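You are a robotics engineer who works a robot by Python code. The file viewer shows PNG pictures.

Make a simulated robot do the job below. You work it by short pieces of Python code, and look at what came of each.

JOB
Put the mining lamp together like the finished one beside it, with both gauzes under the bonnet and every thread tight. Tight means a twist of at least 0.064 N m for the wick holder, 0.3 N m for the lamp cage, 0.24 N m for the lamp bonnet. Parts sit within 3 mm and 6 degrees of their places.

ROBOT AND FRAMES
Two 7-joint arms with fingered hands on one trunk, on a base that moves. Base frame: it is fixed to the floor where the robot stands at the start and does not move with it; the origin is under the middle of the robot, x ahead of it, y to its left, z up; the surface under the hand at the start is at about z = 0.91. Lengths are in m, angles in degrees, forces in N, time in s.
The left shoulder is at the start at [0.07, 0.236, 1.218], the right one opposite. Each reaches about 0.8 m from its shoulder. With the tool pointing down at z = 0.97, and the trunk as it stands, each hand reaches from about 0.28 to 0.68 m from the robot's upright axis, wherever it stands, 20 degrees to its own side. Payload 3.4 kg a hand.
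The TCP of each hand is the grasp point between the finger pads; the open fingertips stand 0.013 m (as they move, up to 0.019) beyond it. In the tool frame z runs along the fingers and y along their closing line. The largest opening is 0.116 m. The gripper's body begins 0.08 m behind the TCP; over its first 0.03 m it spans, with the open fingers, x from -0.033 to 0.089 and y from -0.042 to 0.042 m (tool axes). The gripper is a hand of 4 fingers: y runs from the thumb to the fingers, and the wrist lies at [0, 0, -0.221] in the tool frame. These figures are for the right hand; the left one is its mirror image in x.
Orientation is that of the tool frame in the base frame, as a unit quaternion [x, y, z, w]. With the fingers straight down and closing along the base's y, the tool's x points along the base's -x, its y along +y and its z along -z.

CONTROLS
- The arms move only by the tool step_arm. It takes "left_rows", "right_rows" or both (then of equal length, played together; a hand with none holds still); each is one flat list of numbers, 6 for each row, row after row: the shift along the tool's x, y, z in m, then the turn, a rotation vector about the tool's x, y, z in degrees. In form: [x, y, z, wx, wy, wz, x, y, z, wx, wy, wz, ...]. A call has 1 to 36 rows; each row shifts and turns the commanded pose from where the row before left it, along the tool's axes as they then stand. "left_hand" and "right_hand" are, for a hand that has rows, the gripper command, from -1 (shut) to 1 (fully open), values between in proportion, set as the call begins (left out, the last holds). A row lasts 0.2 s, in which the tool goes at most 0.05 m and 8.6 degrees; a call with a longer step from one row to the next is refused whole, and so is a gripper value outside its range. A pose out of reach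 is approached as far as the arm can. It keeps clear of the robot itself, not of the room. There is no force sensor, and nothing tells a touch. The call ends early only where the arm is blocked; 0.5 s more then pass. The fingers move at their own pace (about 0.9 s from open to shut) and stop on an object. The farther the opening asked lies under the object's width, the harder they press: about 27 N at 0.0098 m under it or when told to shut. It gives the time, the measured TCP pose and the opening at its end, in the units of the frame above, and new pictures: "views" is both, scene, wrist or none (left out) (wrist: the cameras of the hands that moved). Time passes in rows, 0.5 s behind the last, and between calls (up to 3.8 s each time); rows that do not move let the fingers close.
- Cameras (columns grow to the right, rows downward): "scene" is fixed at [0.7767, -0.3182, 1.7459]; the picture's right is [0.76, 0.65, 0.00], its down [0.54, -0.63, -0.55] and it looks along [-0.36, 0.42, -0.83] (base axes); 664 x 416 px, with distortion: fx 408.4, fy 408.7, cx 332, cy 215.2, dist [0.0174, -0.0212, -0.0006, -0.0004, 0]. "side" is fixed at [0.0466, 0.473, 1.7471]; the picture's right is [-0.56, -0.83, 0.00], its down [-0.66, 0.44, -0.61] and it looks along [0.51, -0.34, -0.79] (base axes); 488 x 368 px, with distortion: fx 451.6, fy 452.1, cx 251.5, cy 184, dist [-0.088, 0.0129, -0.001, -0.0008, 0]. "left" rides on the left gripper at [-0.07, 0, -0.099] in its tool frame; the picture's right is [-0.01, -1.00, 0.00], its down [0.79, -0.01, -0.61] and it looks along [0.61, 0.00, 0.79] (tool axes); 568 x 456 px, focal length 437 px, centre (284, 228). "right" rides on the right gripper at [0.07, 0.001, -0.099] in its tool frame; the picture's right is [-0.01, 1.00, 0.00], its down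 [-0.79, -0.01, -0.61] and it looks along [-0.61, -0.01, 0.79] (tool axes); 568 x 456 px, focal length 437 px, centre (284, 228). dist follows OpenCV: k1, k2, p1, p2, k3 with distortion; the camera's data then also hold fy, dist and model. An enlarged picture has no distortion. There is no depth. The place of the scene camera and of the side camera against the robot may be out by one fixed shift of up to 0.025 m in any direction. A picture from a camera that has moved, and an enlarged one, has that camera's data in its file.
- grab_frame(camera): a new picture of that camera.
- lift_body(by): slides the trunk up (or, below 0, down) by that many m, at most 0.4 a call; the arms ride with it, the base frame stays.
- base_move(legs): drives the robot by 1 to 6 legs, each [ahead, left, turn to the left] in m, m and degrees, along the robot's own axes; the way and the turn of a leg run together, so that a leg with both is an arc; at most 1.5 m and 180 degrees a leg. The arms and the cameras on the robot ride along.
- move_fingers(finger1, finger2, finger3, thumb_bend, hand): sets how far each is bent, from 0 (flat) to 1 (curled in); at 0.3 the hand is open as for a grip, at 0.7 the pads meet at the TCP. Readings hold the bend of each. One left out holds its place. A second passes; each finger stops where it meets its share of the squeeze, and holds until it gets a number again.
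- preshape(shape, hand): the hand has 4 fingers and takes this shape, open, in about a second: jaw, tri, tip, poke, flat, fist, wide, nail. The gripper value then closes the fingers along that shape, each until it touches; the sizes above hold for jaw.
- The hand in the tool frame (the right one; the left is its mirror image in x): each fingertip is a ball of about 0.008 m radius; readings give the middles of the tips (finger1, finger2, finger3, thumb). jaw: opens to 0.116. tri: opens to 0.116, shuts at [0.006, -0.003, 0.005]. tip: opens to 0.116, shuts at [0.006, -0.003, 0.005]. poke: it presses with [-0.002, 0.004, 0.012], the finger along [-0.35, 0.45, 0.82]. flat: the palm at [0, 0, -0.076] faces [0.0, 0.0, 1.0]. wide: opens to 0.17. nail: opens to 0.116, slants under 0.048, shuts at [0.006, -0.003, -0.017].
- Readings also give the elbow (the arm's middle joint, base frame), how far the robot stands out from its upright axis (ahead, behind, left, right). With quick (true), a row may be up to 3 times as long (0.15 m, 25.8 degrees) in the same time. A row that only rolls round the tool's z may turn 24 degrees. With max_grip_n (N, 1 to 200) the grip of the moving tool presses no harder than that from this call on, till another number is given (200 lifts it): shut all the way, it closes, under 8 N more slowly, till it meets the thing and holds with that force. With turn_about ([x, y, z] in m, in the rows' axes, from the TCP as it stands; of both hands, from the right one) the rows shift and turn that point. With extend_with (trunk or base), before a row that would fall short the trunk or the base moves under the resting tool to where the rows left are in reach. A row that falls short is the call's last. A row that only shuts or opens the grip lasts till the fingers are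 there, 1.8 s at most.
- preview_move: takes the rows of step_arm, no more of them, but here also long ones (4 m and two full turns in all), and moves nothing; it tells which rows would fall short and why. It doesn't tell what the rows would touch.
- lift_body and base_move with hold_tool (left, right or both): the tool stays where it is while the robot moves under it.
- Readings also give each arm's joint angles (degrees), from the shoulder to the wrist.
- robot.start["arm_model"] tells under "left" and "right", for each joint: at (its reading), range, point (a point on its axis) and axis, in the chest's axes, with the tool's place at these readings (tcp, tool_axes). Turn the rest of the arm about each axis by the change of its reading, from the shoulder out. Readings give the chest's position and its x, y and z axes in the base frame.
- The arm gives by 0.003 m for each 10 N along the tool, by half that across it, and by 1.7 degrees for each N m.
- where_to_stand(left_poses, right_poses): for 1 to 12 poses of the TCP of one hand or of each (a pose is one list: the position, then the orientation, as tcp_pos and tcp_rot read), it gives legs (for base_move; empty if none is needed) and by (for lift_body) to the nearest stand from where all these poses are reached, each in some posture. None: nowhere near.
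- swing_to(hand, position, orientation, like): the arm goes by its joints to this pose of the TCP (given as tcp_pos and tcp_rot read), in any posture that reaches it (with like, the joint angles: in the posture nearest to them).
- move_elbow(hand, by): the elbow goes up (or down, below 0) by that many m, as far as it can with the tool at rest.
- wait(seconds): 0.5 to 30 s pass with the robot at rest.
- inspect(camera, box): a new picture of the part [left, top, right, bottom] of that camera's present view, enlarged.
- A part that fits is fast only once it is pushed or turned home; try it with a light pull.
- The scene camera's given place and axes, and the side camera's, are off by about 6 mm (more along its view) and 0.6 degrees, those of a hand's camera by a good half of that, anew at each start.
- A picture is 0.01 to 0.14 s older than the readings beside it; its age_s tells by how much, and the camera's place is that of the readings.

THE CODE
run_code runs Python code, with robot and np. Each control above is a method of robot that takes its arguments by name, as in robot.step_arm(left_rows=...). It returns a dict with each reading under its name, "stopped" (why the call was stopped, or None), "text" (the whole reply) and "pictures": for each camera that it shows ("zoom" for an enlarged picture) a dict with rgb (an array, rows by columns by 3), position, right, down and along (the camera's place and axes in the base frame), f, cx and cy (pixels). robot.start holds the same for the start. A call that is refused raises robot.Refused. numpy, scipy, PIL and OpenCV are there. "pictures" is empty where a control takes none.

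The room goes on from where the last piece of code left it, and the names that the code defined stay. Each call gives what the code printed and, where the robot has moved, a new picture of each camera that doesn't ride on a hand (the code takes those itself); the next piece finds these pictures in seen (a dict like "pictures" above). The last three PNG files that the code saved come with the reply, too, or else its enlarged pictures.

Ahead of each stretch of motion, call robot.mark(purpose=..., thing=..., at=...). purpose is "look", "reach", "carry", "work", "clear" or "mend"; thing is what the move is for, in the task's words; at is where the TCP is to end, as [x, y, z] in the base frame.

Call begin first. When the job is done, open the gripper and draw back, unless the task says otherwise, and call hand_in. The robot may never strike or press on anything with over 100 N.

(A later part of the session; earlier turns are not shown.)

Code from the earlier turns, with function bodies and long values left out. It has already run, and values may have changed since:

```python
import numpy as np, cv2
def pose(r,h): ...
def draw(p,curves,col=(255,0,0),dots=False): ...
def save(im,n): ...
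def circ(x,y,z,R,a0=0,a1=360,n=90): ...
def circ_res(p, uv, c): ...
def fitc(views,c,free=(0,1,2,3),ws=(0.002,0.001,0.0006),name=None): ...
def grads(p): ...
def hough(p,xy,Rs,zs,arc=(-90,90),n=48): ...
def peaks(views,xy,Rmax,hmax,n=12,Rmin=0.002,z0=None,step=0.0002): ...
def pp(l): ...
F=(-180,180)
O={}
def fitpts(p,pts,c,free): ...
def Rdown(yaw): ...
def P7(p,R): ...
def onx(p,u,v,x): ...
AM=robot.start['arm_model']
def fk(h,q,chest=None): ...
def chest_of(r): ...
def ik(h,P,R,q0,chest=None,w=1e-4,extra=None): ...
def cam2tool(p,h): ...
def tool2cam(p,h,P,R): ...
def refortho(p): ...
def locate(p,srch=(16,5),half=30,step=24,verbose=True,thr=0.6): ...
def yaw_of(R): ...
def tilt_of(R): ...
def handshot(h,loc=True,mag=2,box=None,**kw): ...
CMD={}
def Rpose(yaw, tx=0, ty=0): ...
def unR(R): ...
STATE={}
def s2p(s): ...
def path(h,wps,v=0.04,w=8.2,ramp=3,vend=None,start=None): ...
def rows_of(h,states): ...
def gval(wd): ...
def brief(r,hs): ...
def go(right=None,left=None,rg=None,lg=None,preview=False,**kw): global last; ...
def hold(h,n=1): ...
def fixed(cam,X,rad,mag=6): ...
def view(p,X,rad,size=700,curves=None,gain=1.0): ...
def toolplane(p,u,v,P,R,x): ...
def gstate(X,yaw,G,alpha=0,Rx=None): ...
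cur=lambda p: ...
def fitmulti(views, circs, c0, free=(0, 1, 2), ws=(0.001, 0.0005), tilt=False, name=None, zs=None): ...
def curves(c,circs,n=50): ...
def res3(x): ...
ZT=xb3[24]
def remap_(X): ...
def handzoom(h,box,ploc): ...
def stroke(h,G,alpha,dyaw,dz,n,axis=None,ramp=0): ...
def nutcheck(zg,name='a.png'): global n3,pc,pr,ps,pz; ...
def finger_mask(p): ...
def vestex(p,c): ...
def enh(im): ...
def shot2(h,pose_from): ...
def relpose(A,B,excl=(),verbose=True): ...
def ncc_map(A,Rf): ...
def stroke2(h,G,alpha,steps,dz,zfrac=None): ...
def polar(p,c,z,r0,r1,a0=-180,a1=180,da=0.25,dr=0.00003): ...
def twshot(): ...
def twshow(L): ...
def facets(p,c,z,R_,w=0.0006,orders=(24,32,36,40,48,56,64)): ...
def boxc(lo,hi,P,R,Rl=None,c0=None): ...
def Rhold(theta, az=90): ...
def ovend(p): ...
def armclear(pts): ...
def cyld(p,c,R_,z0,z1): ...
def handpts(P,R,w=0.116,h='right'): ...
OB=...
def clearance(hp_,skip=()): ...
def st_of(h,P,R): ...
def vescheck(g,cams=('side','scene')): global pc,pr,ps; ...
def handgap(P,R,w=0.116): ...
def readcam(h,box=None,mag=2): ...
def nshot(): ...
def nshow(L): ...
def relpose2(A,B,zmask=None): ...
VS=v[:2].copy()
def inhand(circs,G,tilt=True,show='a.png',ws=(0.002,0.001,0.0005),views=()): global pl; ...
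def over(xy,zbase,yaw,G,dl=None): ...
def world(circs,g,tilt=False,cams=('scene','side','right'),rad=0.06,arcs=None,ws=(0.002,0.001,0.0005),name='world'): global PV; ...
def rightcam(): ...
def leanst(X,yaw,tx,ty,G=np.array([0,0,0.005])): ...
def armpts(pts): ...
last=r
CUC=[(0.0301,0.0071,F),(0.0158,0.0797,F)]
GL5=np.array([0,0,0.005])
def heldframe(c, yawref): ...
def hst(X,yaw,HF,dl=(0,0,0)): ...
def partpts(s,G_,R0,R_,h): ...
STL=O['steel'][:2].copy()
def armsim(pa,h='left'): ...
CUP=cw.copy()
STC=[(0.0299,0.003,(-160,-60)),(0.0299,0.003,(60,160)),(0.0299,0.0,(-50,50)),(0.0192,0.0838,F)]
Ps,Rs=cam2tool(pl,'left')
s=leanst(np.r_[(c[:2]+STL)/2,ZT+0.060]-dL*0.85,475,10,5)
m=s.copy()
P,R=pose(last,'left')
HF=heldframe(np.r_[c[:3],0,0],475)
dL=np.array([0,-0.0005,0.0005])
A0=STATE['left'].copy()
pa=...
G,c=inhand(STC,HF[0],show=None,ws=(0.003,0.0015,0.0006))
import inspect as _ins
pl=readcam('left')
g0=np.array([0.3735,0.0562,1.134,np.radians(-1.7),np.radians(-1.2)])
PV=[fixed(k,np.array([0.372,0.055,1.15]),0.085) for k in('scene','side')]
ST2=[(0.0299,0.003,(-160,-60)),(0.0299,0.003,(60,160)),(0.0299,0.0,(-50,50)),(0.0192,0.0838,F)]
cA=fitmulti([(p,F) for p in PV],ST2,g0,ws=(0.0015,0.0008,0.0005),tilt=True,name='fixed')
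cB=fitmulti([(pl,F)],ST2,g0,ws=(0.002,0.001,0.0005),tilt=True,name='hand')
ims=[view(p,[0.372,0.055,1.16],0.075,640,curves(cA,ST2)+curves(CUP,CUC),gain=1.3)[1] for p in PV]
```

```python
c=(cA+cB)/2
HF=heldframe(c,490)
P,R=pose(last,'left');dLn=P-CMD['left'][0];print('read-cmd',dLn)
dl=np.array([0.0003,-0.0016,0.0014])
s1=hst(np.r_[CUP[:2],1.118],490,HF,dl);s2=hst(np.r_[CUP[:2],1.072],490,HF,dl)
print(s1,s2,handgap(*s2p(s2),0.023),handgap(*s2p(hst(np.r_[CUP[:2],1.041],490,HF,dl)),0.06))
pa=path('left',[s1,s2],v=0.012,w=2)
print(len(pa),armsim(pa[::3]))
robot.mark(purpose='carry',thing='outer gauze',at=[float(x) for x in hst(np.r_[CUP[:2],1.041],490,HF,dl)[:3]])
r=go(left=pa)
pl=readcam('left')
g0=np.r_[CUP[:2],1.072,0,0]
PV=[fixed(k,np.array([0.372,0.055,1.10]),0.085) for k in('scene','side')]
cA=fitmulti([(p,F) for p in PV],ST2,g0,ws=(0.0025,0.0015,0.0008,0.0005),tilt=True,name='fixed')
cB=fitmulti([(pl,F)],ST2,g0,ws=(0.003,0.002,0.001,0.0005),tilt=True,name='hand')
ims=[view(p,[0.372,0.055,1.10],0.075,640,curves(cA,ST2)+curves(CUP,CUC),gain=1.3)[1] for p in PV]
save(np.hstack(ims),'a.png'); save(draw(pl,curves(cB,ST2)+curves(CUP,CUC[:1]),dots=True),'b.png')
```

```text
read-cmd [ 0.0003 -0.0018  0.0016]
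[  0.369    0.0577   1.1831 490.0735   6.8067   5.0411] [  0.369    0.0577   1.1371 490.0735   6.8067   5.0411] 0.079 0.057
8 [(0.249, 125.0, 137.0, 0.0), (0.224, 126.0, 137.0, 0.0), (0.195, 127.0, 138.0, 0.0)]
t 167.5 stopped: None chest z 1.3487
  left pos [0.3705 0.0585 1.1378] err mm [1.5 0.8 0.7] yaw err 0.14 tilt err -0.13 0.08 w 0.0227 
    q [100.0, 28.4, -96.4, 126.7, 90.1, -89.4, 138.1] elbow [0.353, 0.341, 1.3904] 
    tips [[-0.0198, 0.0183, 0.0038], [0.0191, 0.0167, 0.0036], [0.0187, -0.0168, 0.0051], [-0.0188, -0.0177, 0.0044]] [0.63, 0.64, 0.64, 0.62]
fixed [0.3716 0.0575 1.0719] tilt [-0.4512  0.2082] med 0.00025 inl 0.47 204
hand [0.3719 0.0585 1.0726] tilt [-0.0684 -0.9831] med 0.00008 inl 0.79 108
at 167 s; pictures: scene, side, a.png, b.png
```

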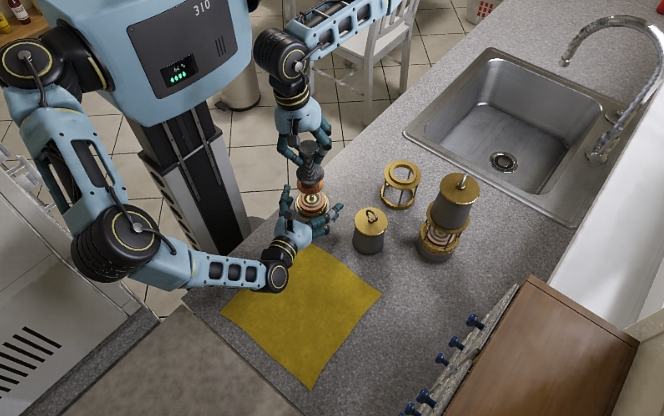

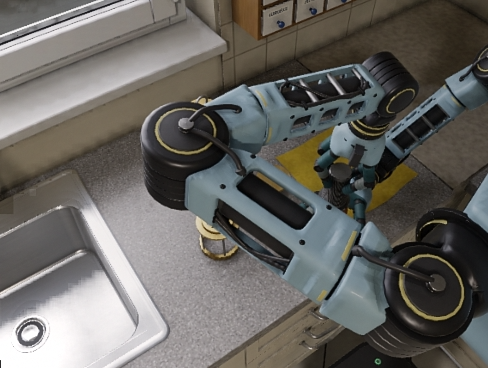

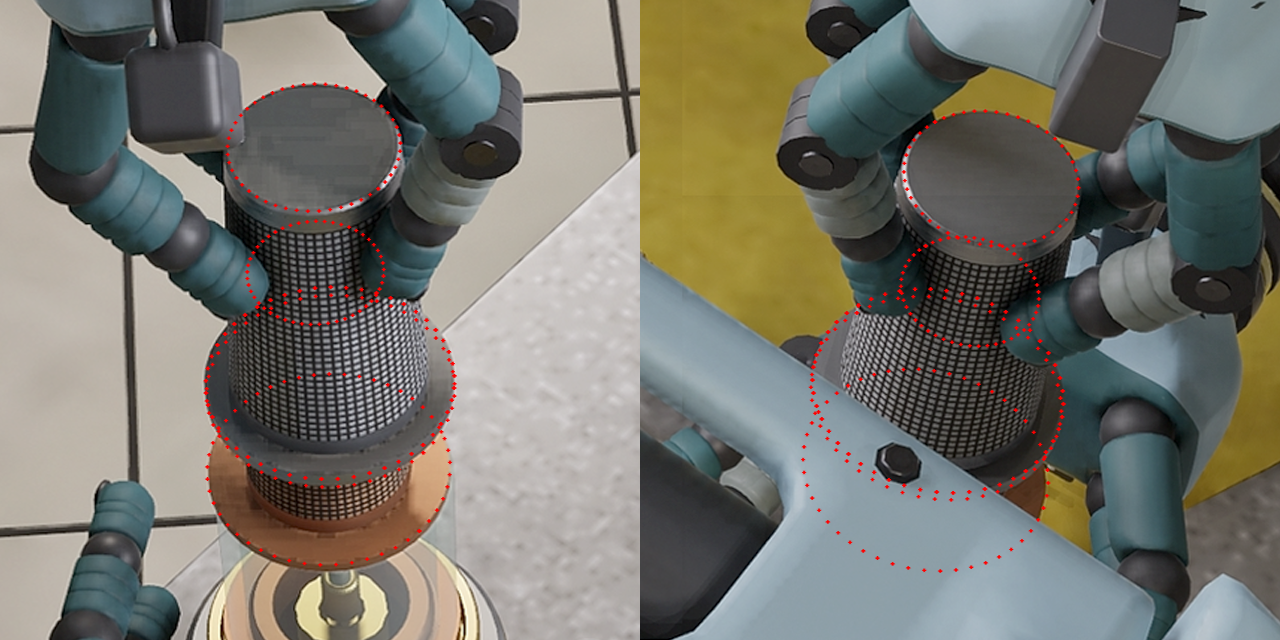

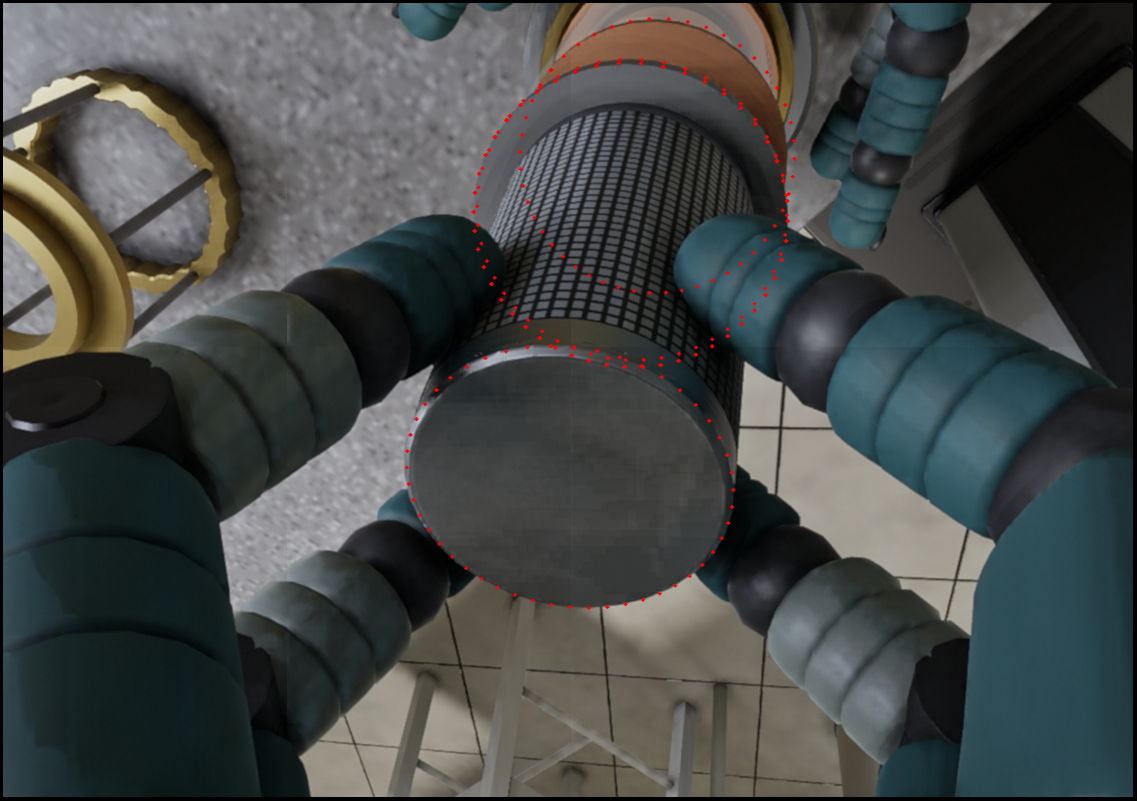

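```python
s=STATE['left'].copy();s[:3]+=[-0.0008,-0.0011,-0.0312]
r=go(left=path('left',[s],v=0.007,w=2))
def chk_steel(z):
    global pl,PV,cA,cB
    pl=readcam('left')
    g0=np.r_[CUP[:2],z,0,0]
    PV=[fixed(k,np.array([0.372,0.055,1.07]),0.085) for k in('scene','side')]
    cA=fitmulti([(p,F) for p in PV],ST2,g0,ws=(0.0015,0.0008,0.0005),tilt=True,name='fixed')
    cB=fitmulti([(pl,F)],ST2,g0,ws=(0.002,0.001,0.0005),tilt=True,name='hand')
    ims=[view(p,[0.372,0.055,1.065],0.075,640,curves(cA,ST2),gain=1.3)[1] for p in PV]
    save(np.hstack(ims),'a.png'); save(draw(pl,curves(cB,ST2),dots=True),'b.png')
    save(view(PV[0],[0.371,0.056,1.04],0.04,900,None,gain=1.3)[1],'c.png')
chk_steel(1.041)
```

```text
t 169.5 stopped: None chest z 1.3487
  left pos [0.3683 0.0574 1.1072] err mm [0.1 0.8 1.3] yaw err 0.14 tilt err -0.29 0.02 w 0.0224 
    q [96.9, 27.5, -99.9, 126.6, 85.0, -87.1, 139.3] elbow [0.353, 0.3368, 1.3769] 
    tips [[-0.0198, 0.0183, 0.0038], [0.0191, 0.0167, 0.0036], [0.0187, -0.0168, 0.0051], [-0.0188, -0.0177, 0.0044]] [0.63, 0.64, 0.64, 0.62]
fixed [0.3708 0.0542 1.041 ] tilt [-1.1094  1.5858] med 0.00023 inl 0.47 185
hand [0.37   0.0569 1.0424] tilt [-0.0698 -0.6825] med 0.00007 inl 0.80 103
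at 170 s; pictures: scene, side, a.png, b.png, c.png
```

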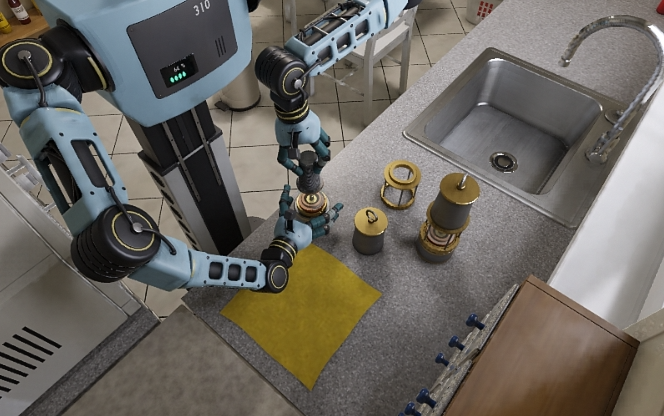

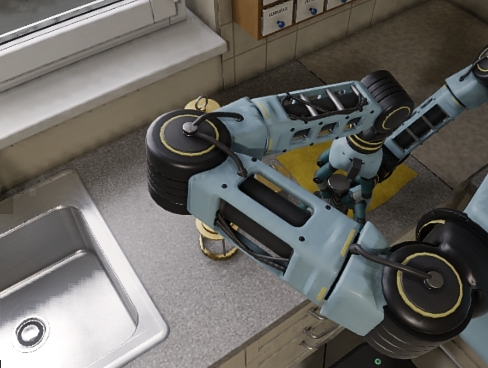

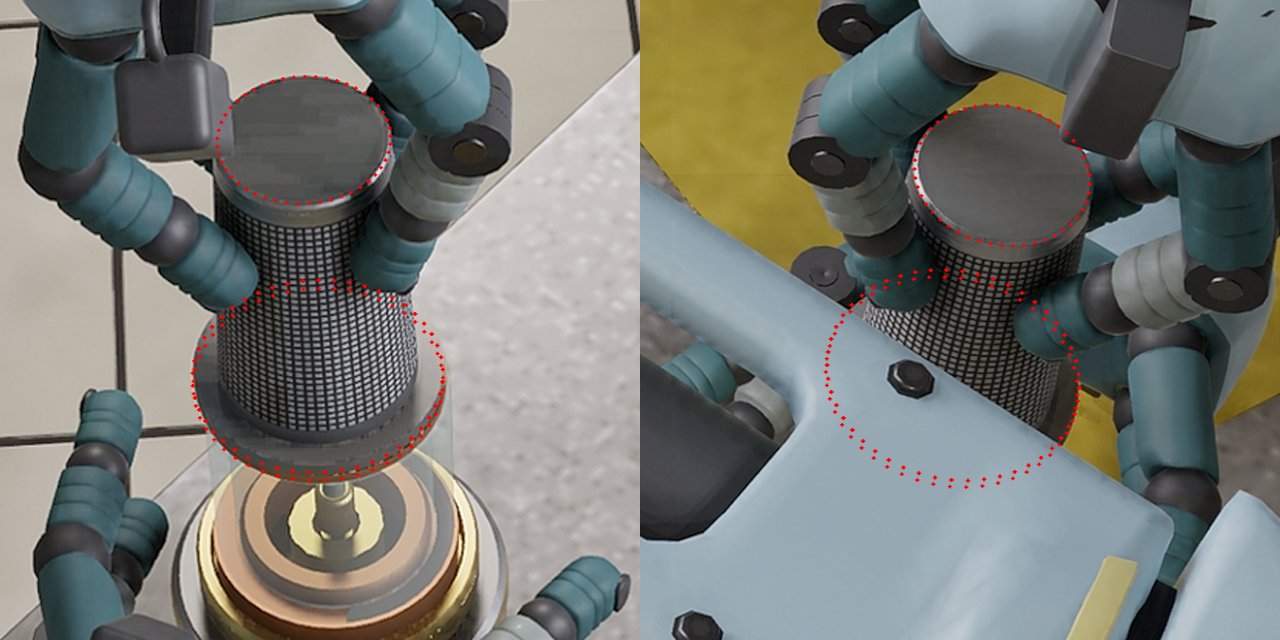

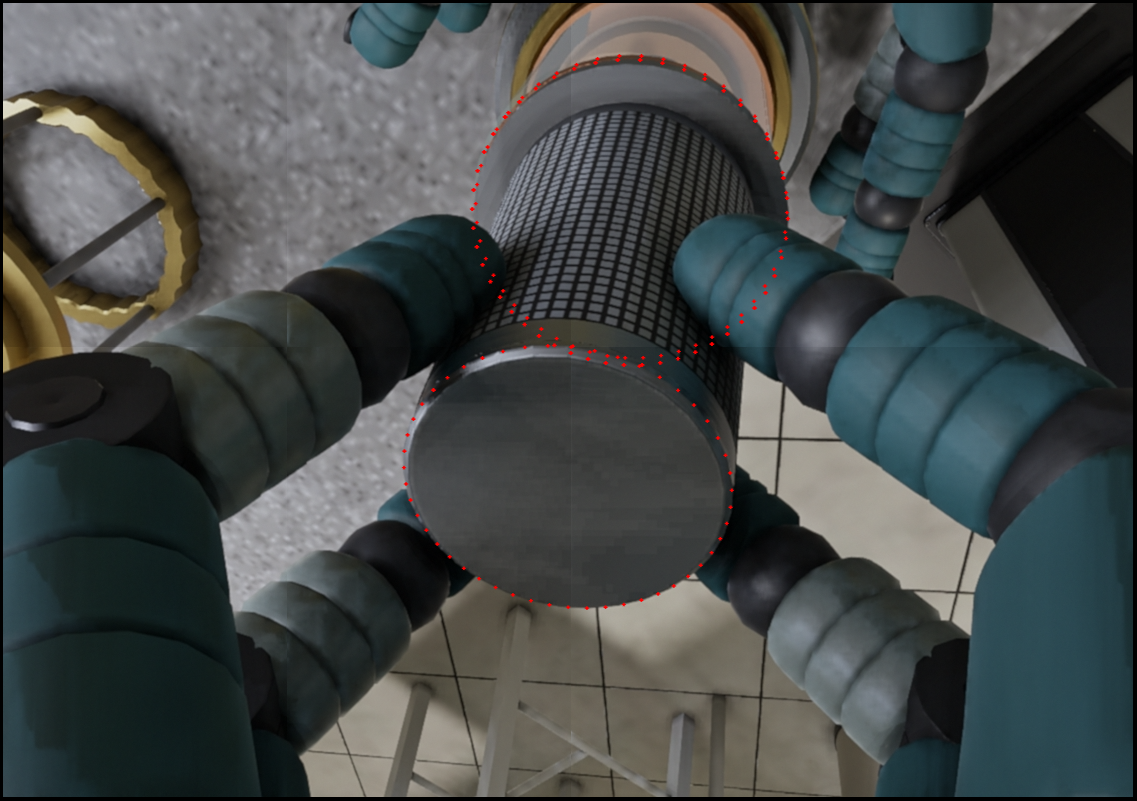

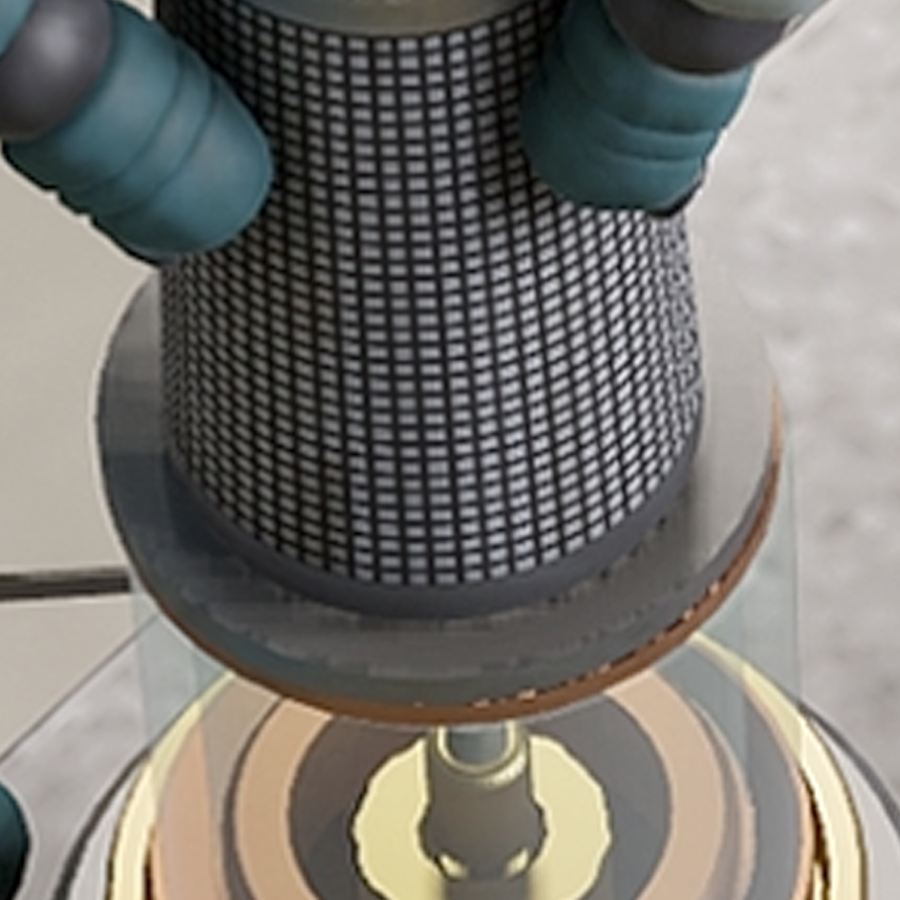

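```python
top=fitc([(p,F) for p in PV],(0.370,0.056,1.1255,0.0192),ws=(0.0015,0.0008,0.0005),name='top')
top2=fitc([(p,F) for p in PV],(0.370,0.056,1.1255,0.0192),free=(0,1,2),ws=(0.0015,0.0008,0.0005),name='top')
for z in (1.043,1.044,1.045):
    fl=fitc([(PV[0],(-130,-60)),(PV[0],(60,130))],(0.370,0.056,z,0.0299),free=(0,1),ws=(0.001,0.0005),name='fl')
ims=[view(p,[0.371,0.056,1.12],0.035,640,[circ(*top,n=50)],gain=1.3)[1] for p in PV]
save(np.hstack(ims),'a.png')
```

```text
top [0.3693 0.056  1.1242 0.0198] h=0.2144 med 0.00007 [57, 63]
top [0.3695 0.0562 1.1249 0.0192] h=0.2151 med 0.00023 [55, 52]
fl [0.3685 0.0568 1.043  0.0299] h=0.1332 med 0.00014 [61, 47]
fl [0.3691 0.0562 1.044  0.0299] h=0.1342 med 0.00013 [62, 52]
fl [0.3696 0.0559 1.045  0.0299] h=0.1352 med 0.00010 [62, 53]
at 170 s; pictures: a.png
```

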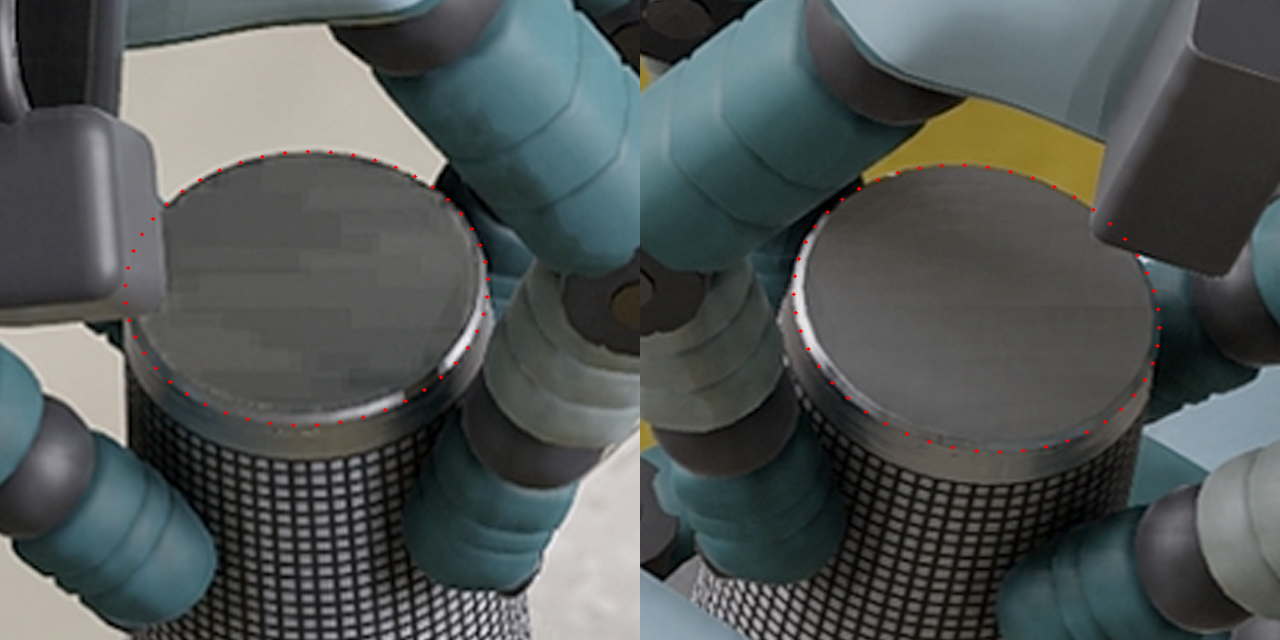

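```python
print(np.array(AM['left']['range']))
VS=np.array([0.3714,0.0568])
OB['g1']=(VS,0.025,ZT,1.126)
def sim(pa,h='left',q=None,skip=()):
    q=np.array(last[h+'_joint angles']) if q is None else q
    for s in pa:
        q,e1,e2,pts=ik(h,*s2p(s),q,chest_of(last),w=1e-3)
        print(np.round(s,3),'q',np.round(q).astype(int),'err %.4f %.2f'%(e1,e2),'arm',clearance(armpts(pts))[:2],'hand',clearance(handpts(*s2p(s),0.10,'left'),skip)[:2],'gap',handgap(*s2p(s),0.095))
    return q
cg=O['cage'][:2]
S_=lambda *a: np.array(list(a)+[0]*(6-len(a)),float)
test=[S_(0.369,0.057,1.15,490,6,5),S_(0.43,0.15,1.15,495),S_(*cg,1.08,500),S_(*cg,1.002,500),S_(*cg,1.10,500),S_(0.44,0.16,1.23,505),S_(*VS,1.235,515),S_(*VS,1.18,515),S_(*VS,1.12,515),S_(*VS,1.06,515),S_(*VS,1.055,400),S_(*VS,1.055,300),S_(*VS,1.055,200)]
sim(test)
```

```text
[[ -66.  170.]
 [ -23.  147.]
 [-147.  147.]
 [   2.  144.]
 [-164.  164.]
 [-115.  115.]
 [-172.  172.]]
[  0.369   0.057   1.15  490.      6.      5.   ] q [100  29 -95 126  92 -91 137] err 0.0000 0.00 arm (np.float64(0.193), 'g1') hand (np.float64(0.029), 'g1') gap 0.085
[  0.43   0.15   1.15 495.     0.     0.  ] q [ 98  50 -95 120  95 -89 115] err 0.0000 0.00 arm (np.float64(0.21), 'g1') hand (np.float64(0.022), 'g1') gap 0.133
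[  0.495   0.243   1.08  500.      0.      0.   ] q [  92   57 -100  105   88  -81   99] err 0.0000 0.00 arm (np.float64(0.142), 'lampring') hand (np.float64(0.055), 'lampb') gap 0.127
[  0.495   0.243   1.002 500.      0.      0.   ] q [  84   54 -104  101   82  -72   99] err 0.0000 0.00 arm (np.float64(0.101), 'lampb') hand (np.float64(0.007), 'cage') gap 0.095
[  0.495   0.243   1.1   500.      0.      0.   ] q [ 93  57 -99 106  90 -84  98] err 0.0000 0.00 arm (np.float64(0.156), 'lampring') hand (np.float64(0.067), 'lampring') gap 0.14
[  0.44   0.16   1.23 505.     0.     0.  ] q [107  49 -90 114 106 -97 121] err 0.0000 0.00 arm (np.float64(0.281), 'lampring') hand (np.float64(0.099), 'g1') gap 0.194
[  0.371   0.057   1.235 515.      0.      0.   ] q [111  33 -89 120 111 -92 152] err 0.0000 0.00 arm (np.float64(0.278), 'g1') hand (np.float64(0.101), 'g1') gap 0.156
[  0.371   0.057   1.18  515.      0.      0.   ] q [106  33 -94 123 104 -86 154] err 0.0000 0.00 arm (np.float64(0.225), 'g1') hand (np.float64(0.052), 'g1') gap 0.104
[  0.371   0.057   1.12  515.      0.      0.   ] q [ 100   32 -101  124   94  -81  155] err 0.0000 0.00 arm (np.float64(0.165), 'g1') hand (np.float64(0.026), 'g1') gap 0.051
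[  0.371   0.057   1.06  515.      0.      0.   ] q [  95   31 -107  122   85  -75  157] err 0.0000 0.00 arm (np.float64(0.105), 'g1') hand (np.float64(0.006), 'g1') gap 0.023
[  0.371   0.057   1.055 400.      0.      0.   ] q [  97   30 -110  122   86  -73   42] err 0.0000 0.00 arm (np.float64(0.1), 'g1') hand (np.float64(0.003), 'g1') gap 0.011
[  0.371   0.057   1.055 300.      0.      0.   ] q [  98   29 -111  122   87  -71  -58] err 0.0000 0.00 arm (np.float64(0.1), 'g1') hand (np.float64(0.003), 'g1') gap 0.041
[  0.371   0.057   1.055 200.      0.      0.   ] q [  99   29 -113  122   88  -70 -158] err 0.0000 0.00 arm (np.float64(0.1), 'g1') hand (np.float64(0.003), 'g1') gap 0.017
at 170 s; pictures: none, as the robot has not moved
```

```python
s=STATE['left'].copy();s[:3]+=[0.0017,0.0004,-0.0003]
r=go(left=[s])
robot.mark(purpose='clear',thing='outer gauze',at=[0.369,0.057,1.15])
r=go(left=hold('left',2),lg=gval(0.055))
robot.mark(purpose='reach',thing='lamp cage',at=[float(cg[0]),float(cg[1]),1.003])
s0=STATE['left'].copy();s1=s0.copy();s1[2]=1.152;s1[0]-=0.001;s1[1]-=0.001
pa=path('left',[s1,S_(0.425,0.14,1.155,498,2,2),S_(cg[0]-0.003,cg[1]-0.005,1.085,508),S_(*cg,1.045,510)],v=0.035,w=6)
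print(len(pa),[clearance(handpts(*s2p(s),0.055 if i<4 else 0.11,'left'))[:2] for i,s in enumerate(pa)])
go(left=pa[:4]) if False else None
```

```text
t 170.4 stopped: None chest z 1.3487
  left pos [0.3691 0.0562 1.1064] err mm [-0.8 -0.8  0.8] yaw err 0.14 tilt err -0.29 0.02 w 0.0224 
    q [96.8, 27.5, -99.8, 126.4, 85.0, -87.1, 139.1] elbow [0.353, 0.3368, 1.3769] 
    tips [[-0.0198, 0.0183, 0.0038], [0.0191, 0.0167, 0.0036], [0.0187, -0.0168, 0.0051], [-0.0188, -0.0177, 0.0044]] [0.63, 0.64, 0.64, 0.62]
t 171.8 stopped: None chest z 1.3487
  left pos [0.3699 0.0569 1.1062] err mm [-0.  -0.1  0.6] yaw err 0.14 tilt err -0.13 0.08 w 0.0559 
    q [96.7, 27.6, -100.0, 126.4, 84.7, -87.0, 139.0] elbow [0.3574, 0.3376, 1.3747] 
    tips [[-0.0196, 0.0359, 0.0044], [0.0191, 0.0363, 0.0056], [0.0191, -0.0353, 0.004], [-0.0191, -0.0363, 0.0042]] [0.51, 0.51, 0.51, 0.5]
12 [(np.float64(0.005), 'g1'), (np.float64(0.007), 'g1'), (np.float64(0.009), 'g1'), (np.float64(0.012), 'g1'), (np.float64(0.011), 'g1'), (np.float64(0.026), 'g1'), (np.float64(0.053), 'g1'), (np.float64(0.082), 'g1'), (np.float64(0.073), 'lampring'), (np.float64(0.051), 'lampb'), (np.float64(0.039), 'cage'), (np.float64(0.03), 'cage')]
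at 172 s; pictures: scene, side
```

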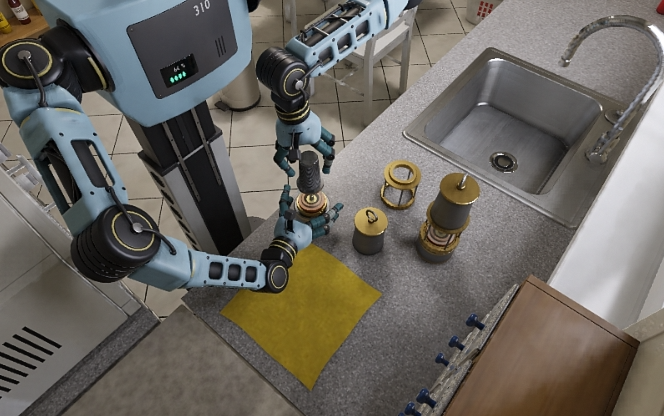

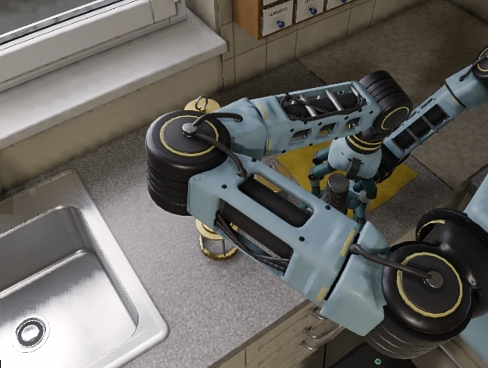

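```python
s1[2]=1.158
pa=path('left',[s1,S_(0.425,0.14,1.16,498,2,2),S_(cg[0]-0.003,cg[1]-0.005,1.085,508),S_(*cg,1.04,510)],v=0.035,w=6)
r=go(left=pa,lg=gval(0.108))
pl=handshot('left')
CGC=[(0.0248,0.0965,F),(0.0323,0.0965,F),(0.0443,0.0897,F)]
cc=fitmulti([(pl,F)],CGC,np.r_[cg,ZT],ws=(0.0015,0.0008,0.0004),name='cage(hand loc)')
pr_=tool2cam(dict(pl),'left',*pose(last,'left'))
cr=fitmulti([(pr_,F)],CGC,np.r_[cg,ZT],ws=(0.003,0.0015,0.0008,0.0004),name='cage(hand read)')
save(draw(pl,curves(cc,CGC),dots=True),'b.png')
PV=[fixed(k,np.array([0.372,0.055,1.06]),0.085) for k in('scene','side')]
top=fitc([(p,F) for p in PV],(0.3705,0.0565,1.1242,0.0198),free=(0,1,2),ws=(0.0015,0.0008,0.0005),name='top')
ims=[view(p,[0.371,0.056,1.05],0.085,700,[circ(*top,n=50),circ(*VS,1.044,0.0299,n=50)],gain=1.3)[1] for p in PV]
save(np.hstack(ims),'a.png')
```

```text
t 175.2 stopped: None chest z 1.3466
  left pos [0.4936 0.2423 1.0387] err mm [-1.1 -0.8 -1.3] yaw err -0.27 tilt err -0.06 -0.22 w 0.109 
    q [88.0, 56.0, -102.2, 104.5, 85.4, -76.6, 108.9] elbow [0.2749, 0.4453, 1.3348] 
    tips [[-0.0187, 0.0621, 0.0049], [0.0189, 0.0621, 0.0043], [0.019, -0.0626, 0.005], [-0.0184, -0.0623, 0.0048]] [0.33, 0.33, 0.33, 0.32]
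locate n=159 med=0.00005 spread [0.0597 0.0718]
left seen tcp [0.495  0.2431 1.0397] yaw 149.84 tilt [ 0.0202 -0.3148] | read [0.4936 0.2423 1.0387] yaw 149.73 | cmd (array([0.4947, 0.2431, 1.04  ]), np.float64(150.0))
cage(hand loc) [0.4942 0.2435 0.9087] tilt [0. 0.] med 0.00015 inl 0.61 194
cage(hand read) [0.4926 0.2428 0.9076] tilt [0. 0.] med 0.00019 inl 0.53 203
top [0.3705 0.0563 1.1242 0.0198] h=0.2144 med 0.00008 [61, 62]
at 175 s; pictures: scene, side, b.png, a.png
```

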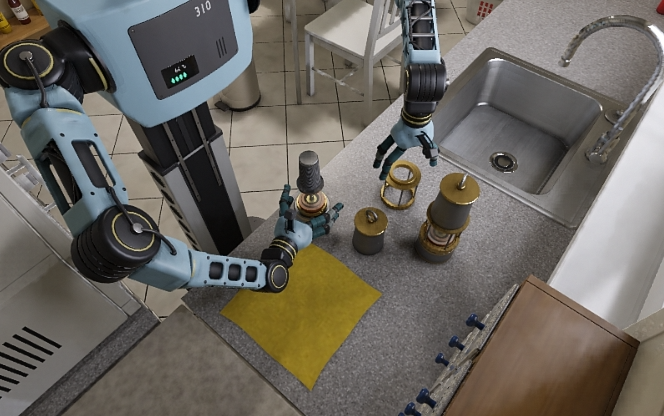

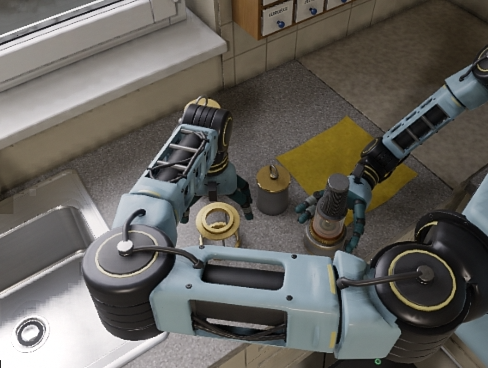

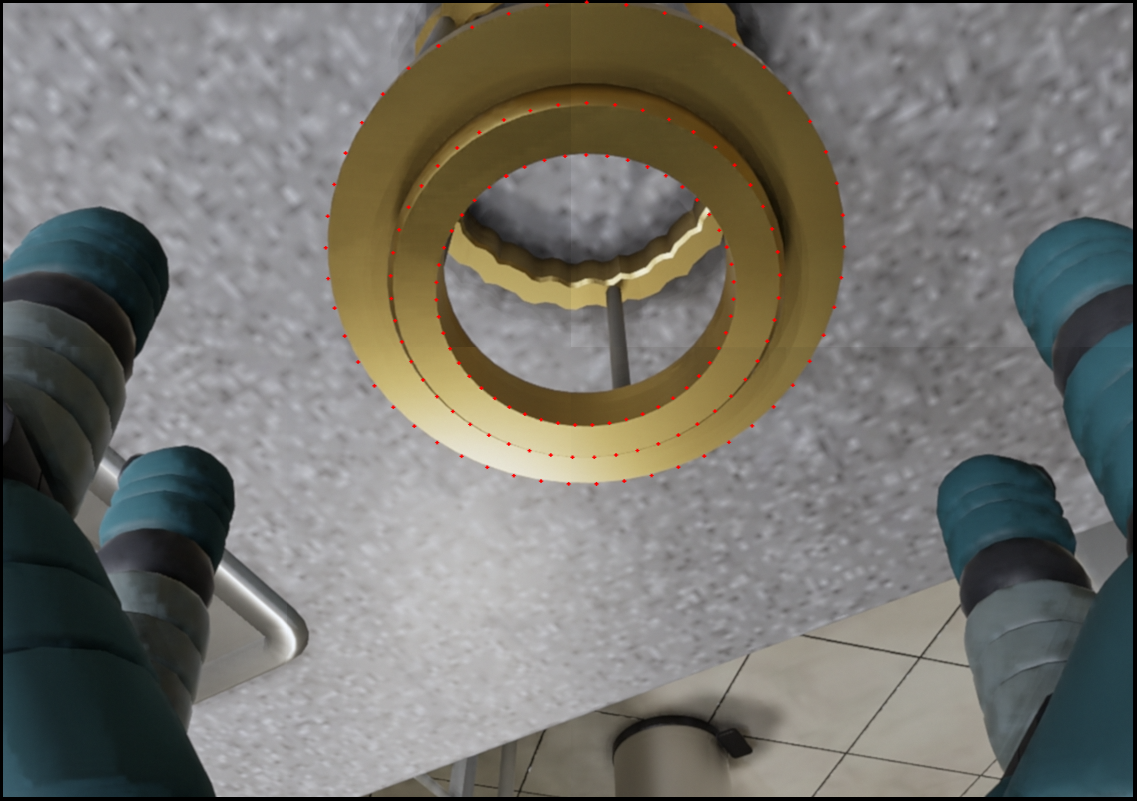

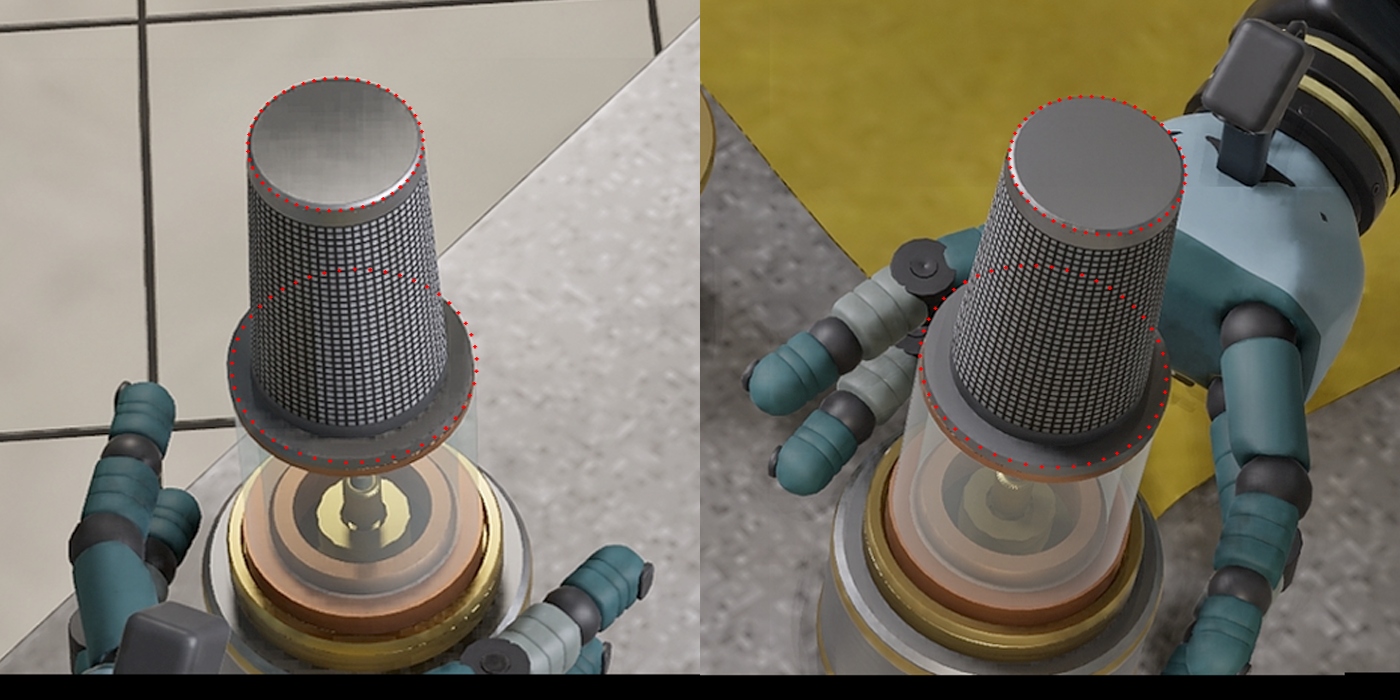

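```python
r=go(left=path('left',[S_(0.4943,0.2434,1.0030,510)],v=0.015))
pl=handshot('left')
cc=fitmulti([(pl,F)],[(0.0246,0.0965,F),(0.0321,0.0965,F),(0.044,0.0897,F)],np.r_[cg,ZT],ws=(0.0015,0.0008,0.0004),name='cage(hand loc)')
P2,R2=cam2tool(pl,'left');print('cage base in tool',R2.inv().apply(cc[:3]-P2))
PV=[fixed(k,np.array([*cg,0.99]),0.08) for k in('scene','side')]
save(np.hstack([view(p,[*cg,0.99],0.075,700,None,gain=1.3)[1] for p in PV]),'a.png')
save(draw(pl,curves(cc,CGC),dots=True),'b.png')
```

```text
t 176.7 stopped: None chest z 1.3512
  left pos [0.4956 0.2436 1.0042] err mm [1.3 0.2 1.2] yaw err -0.27 tilt err -0.06 -0.22 w 0.109 
    q [83.5, 54.2, -103.8, 101.7, 82.2, -72.0, 108.9] elbow [0.2801, 0.444, 1.3259] 
    tips [[-0.0187, 0.0621, 0.0049], [0.0189, 0.0621, 0.0043], [0.019, -0.0626, 0.005], [-0.0184, -0.0623, 0.0048]] [0.33, 0.33, 0.33, 0.32]
locate n=100 med=0.00005 spread [0.0519 0.062 ]
left seen tcp [0.4945 0.2432 1.0045] yaw 149.84 tilt [-0.0506 -0.2972] | read [0.4956 0.2436 1.0042] yaw 149.73 | cmd (array([0.4943, 0.2434, 1.003 ]), np.float64(150.0))
cage(hand loc) [0.4945 0.2432 0.9091] tilt [0. 0.] med 0.00007 inl 0.67 162
cage base in tool [0.0002 0.0005 0.0954]
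at 177 s; pictures: scene, side, a.png, b.png
```

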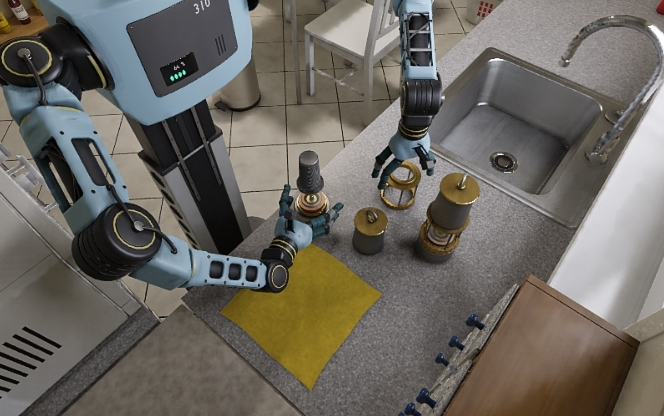

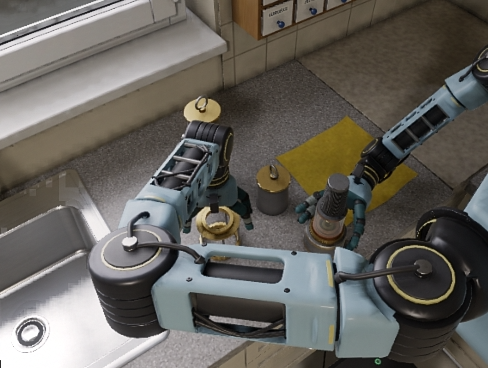

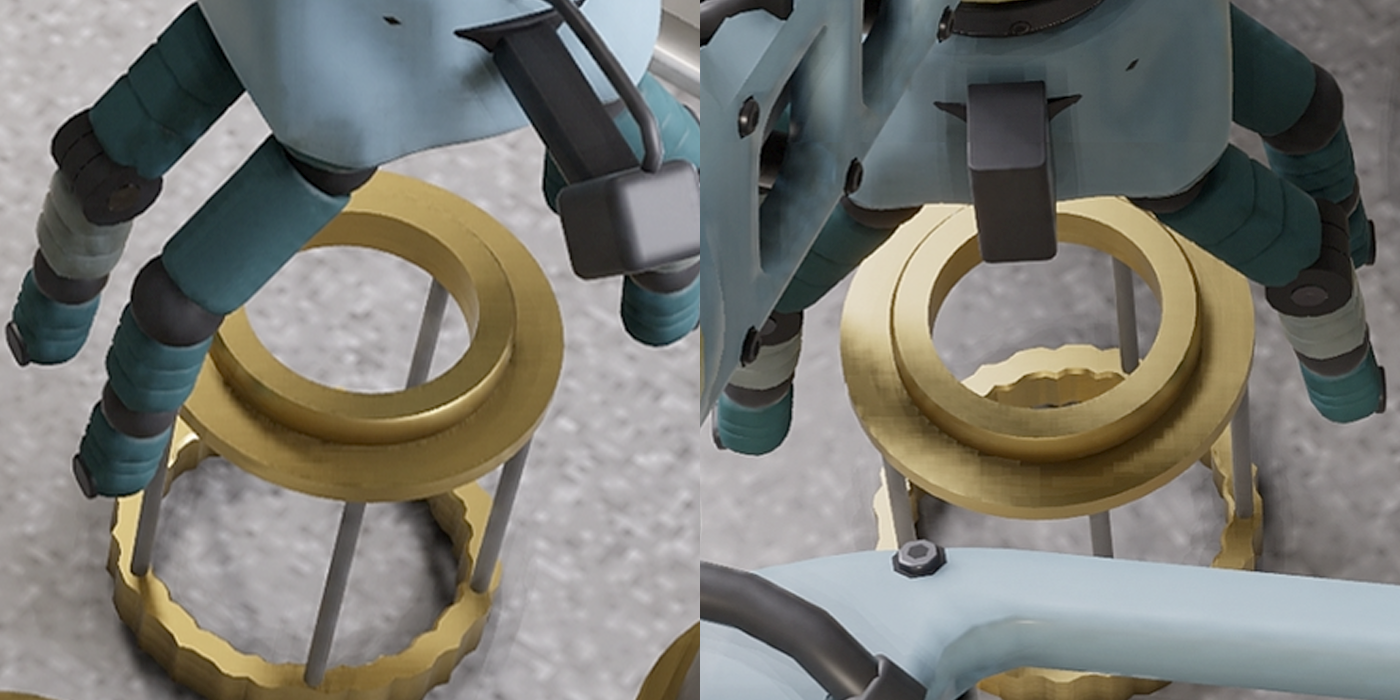

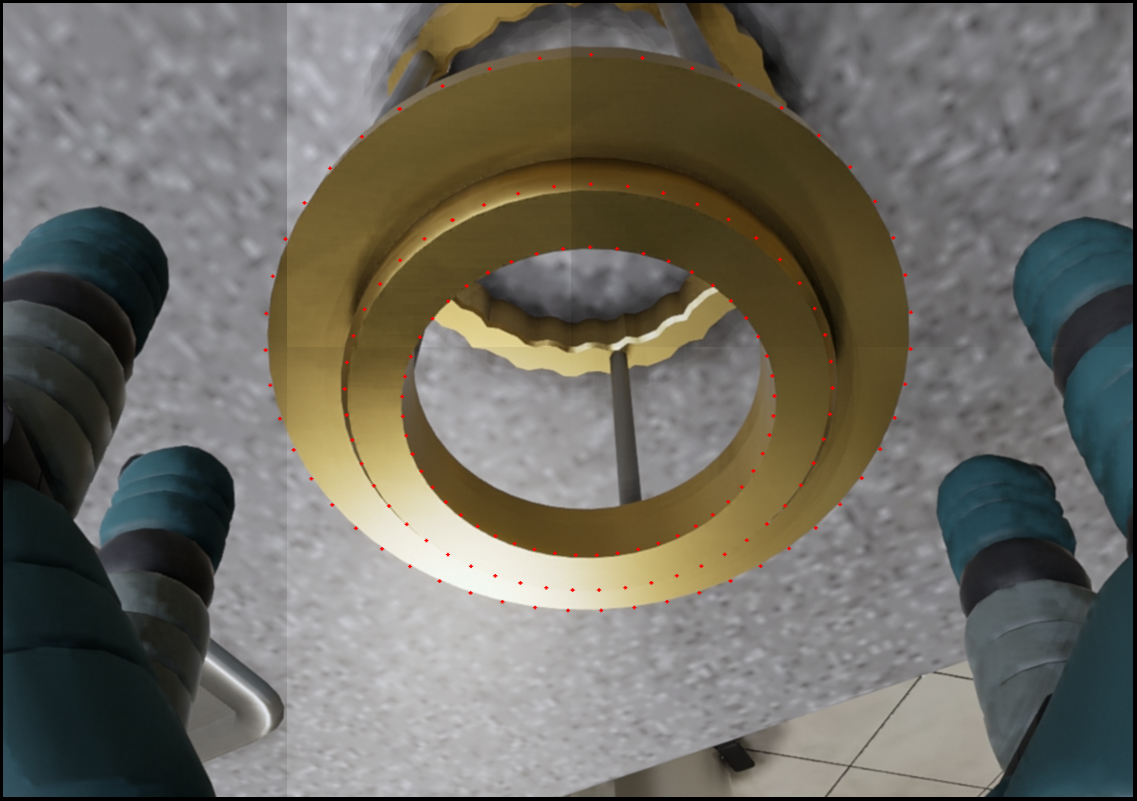

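```python
s=STATE['left'].copy();s[2]-=0.0028
r=go(left=[s])
r=go(left=hold('left',5),lg=-1,max_grip_n=200)
CGC=[(0.0246,0.0965,F),(0.0318,0.0965,F),(0.044,0.0897,(70,180)),(0.044,0.0897,(-180,-70))]
pl=handshot('left')
cc=fitmulti([(pl,F)],CGC,np.r_[cg,ZT],ws=(0.0015,0.0008,0.0004),name='cage(hand loc)',tilt=True)
P2,R2=cam2tool(pl,'left');print('cage base in tool',R2.inv().apply(cc[:3]-P2))
PV=[fixed(k,np.array([*cg,0.99]),0.08) for k in('scene','side')]
save(np.hstack([view(p,[*cg,0.99],0.075,700,None,gain=1.3)[1] for p in PV]),'a.png')
save(draw(pl,curves(cc,CGC),dots=True),'b.png')
```

```text
t 177.4 stopped: None chest z 1.3512
  left pos [0.4944 0.2431 1.0014] err mm [ 0.1 -0.3  1.2] yaw err -0.27 tilt err -0.06 -0.22 w 0.109 
    q [83.1, 54.2, -103.9, 101.5, 81.9, -71.6, 108.9] elbow [0.2805, 0.4408, 1.323] 
    tips [[-0.0187, 0.0621, 0.0049], [0.0189, 0.0621, 0.0043], [0.019, -0.0626, 0.005], [-0.0184, -0.0623, 0.0048]] [0.33, 0.33, 0.33, 0.32]
t 179.7 stopped: None chest z 1.3511
  left pos [0.494  0.243  1.0013] err mm [-0.3 -0.4  1.1] yaw err -0.27 tilt err -0.03 -0.11 w 0.0715 
    q [83.1, 54.1, -103.9, 101.5, 81.8, -71.7, 109.0] elbow [0.2801, 0.441, 1.3212] 
    tips [[-0.0194, 0.0451, 0.0043], [0.0188, 0.0443, 0.0055], [0.0189, -0.0427, 0.005], [-0.0196, -0.0427, 0.0042]] [0.44, 0.45, 0.46, 0.47]
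locate n=81 med=0.00005 spread [0.0496 0.0549]
left seen tcp [0.4941 0.2435 1.0011] yaw 149.84 tilt [-0.0128 -0.2218] | read [0.494  0.243  1.0013] yaw 149.73 | cmd (array([0.4943, 0.2434, 1.0002]), np.float64(150.0))
cage(hand loc) [0.497  0.2433 0.9107] tilt [-1.1819 -0.0075] med 0.00008 inl 0.70 143
cage base in tool [-0.0024  0.0016  0.0904]
at 180 s; pictures: scene, side, a.png, b.png
```

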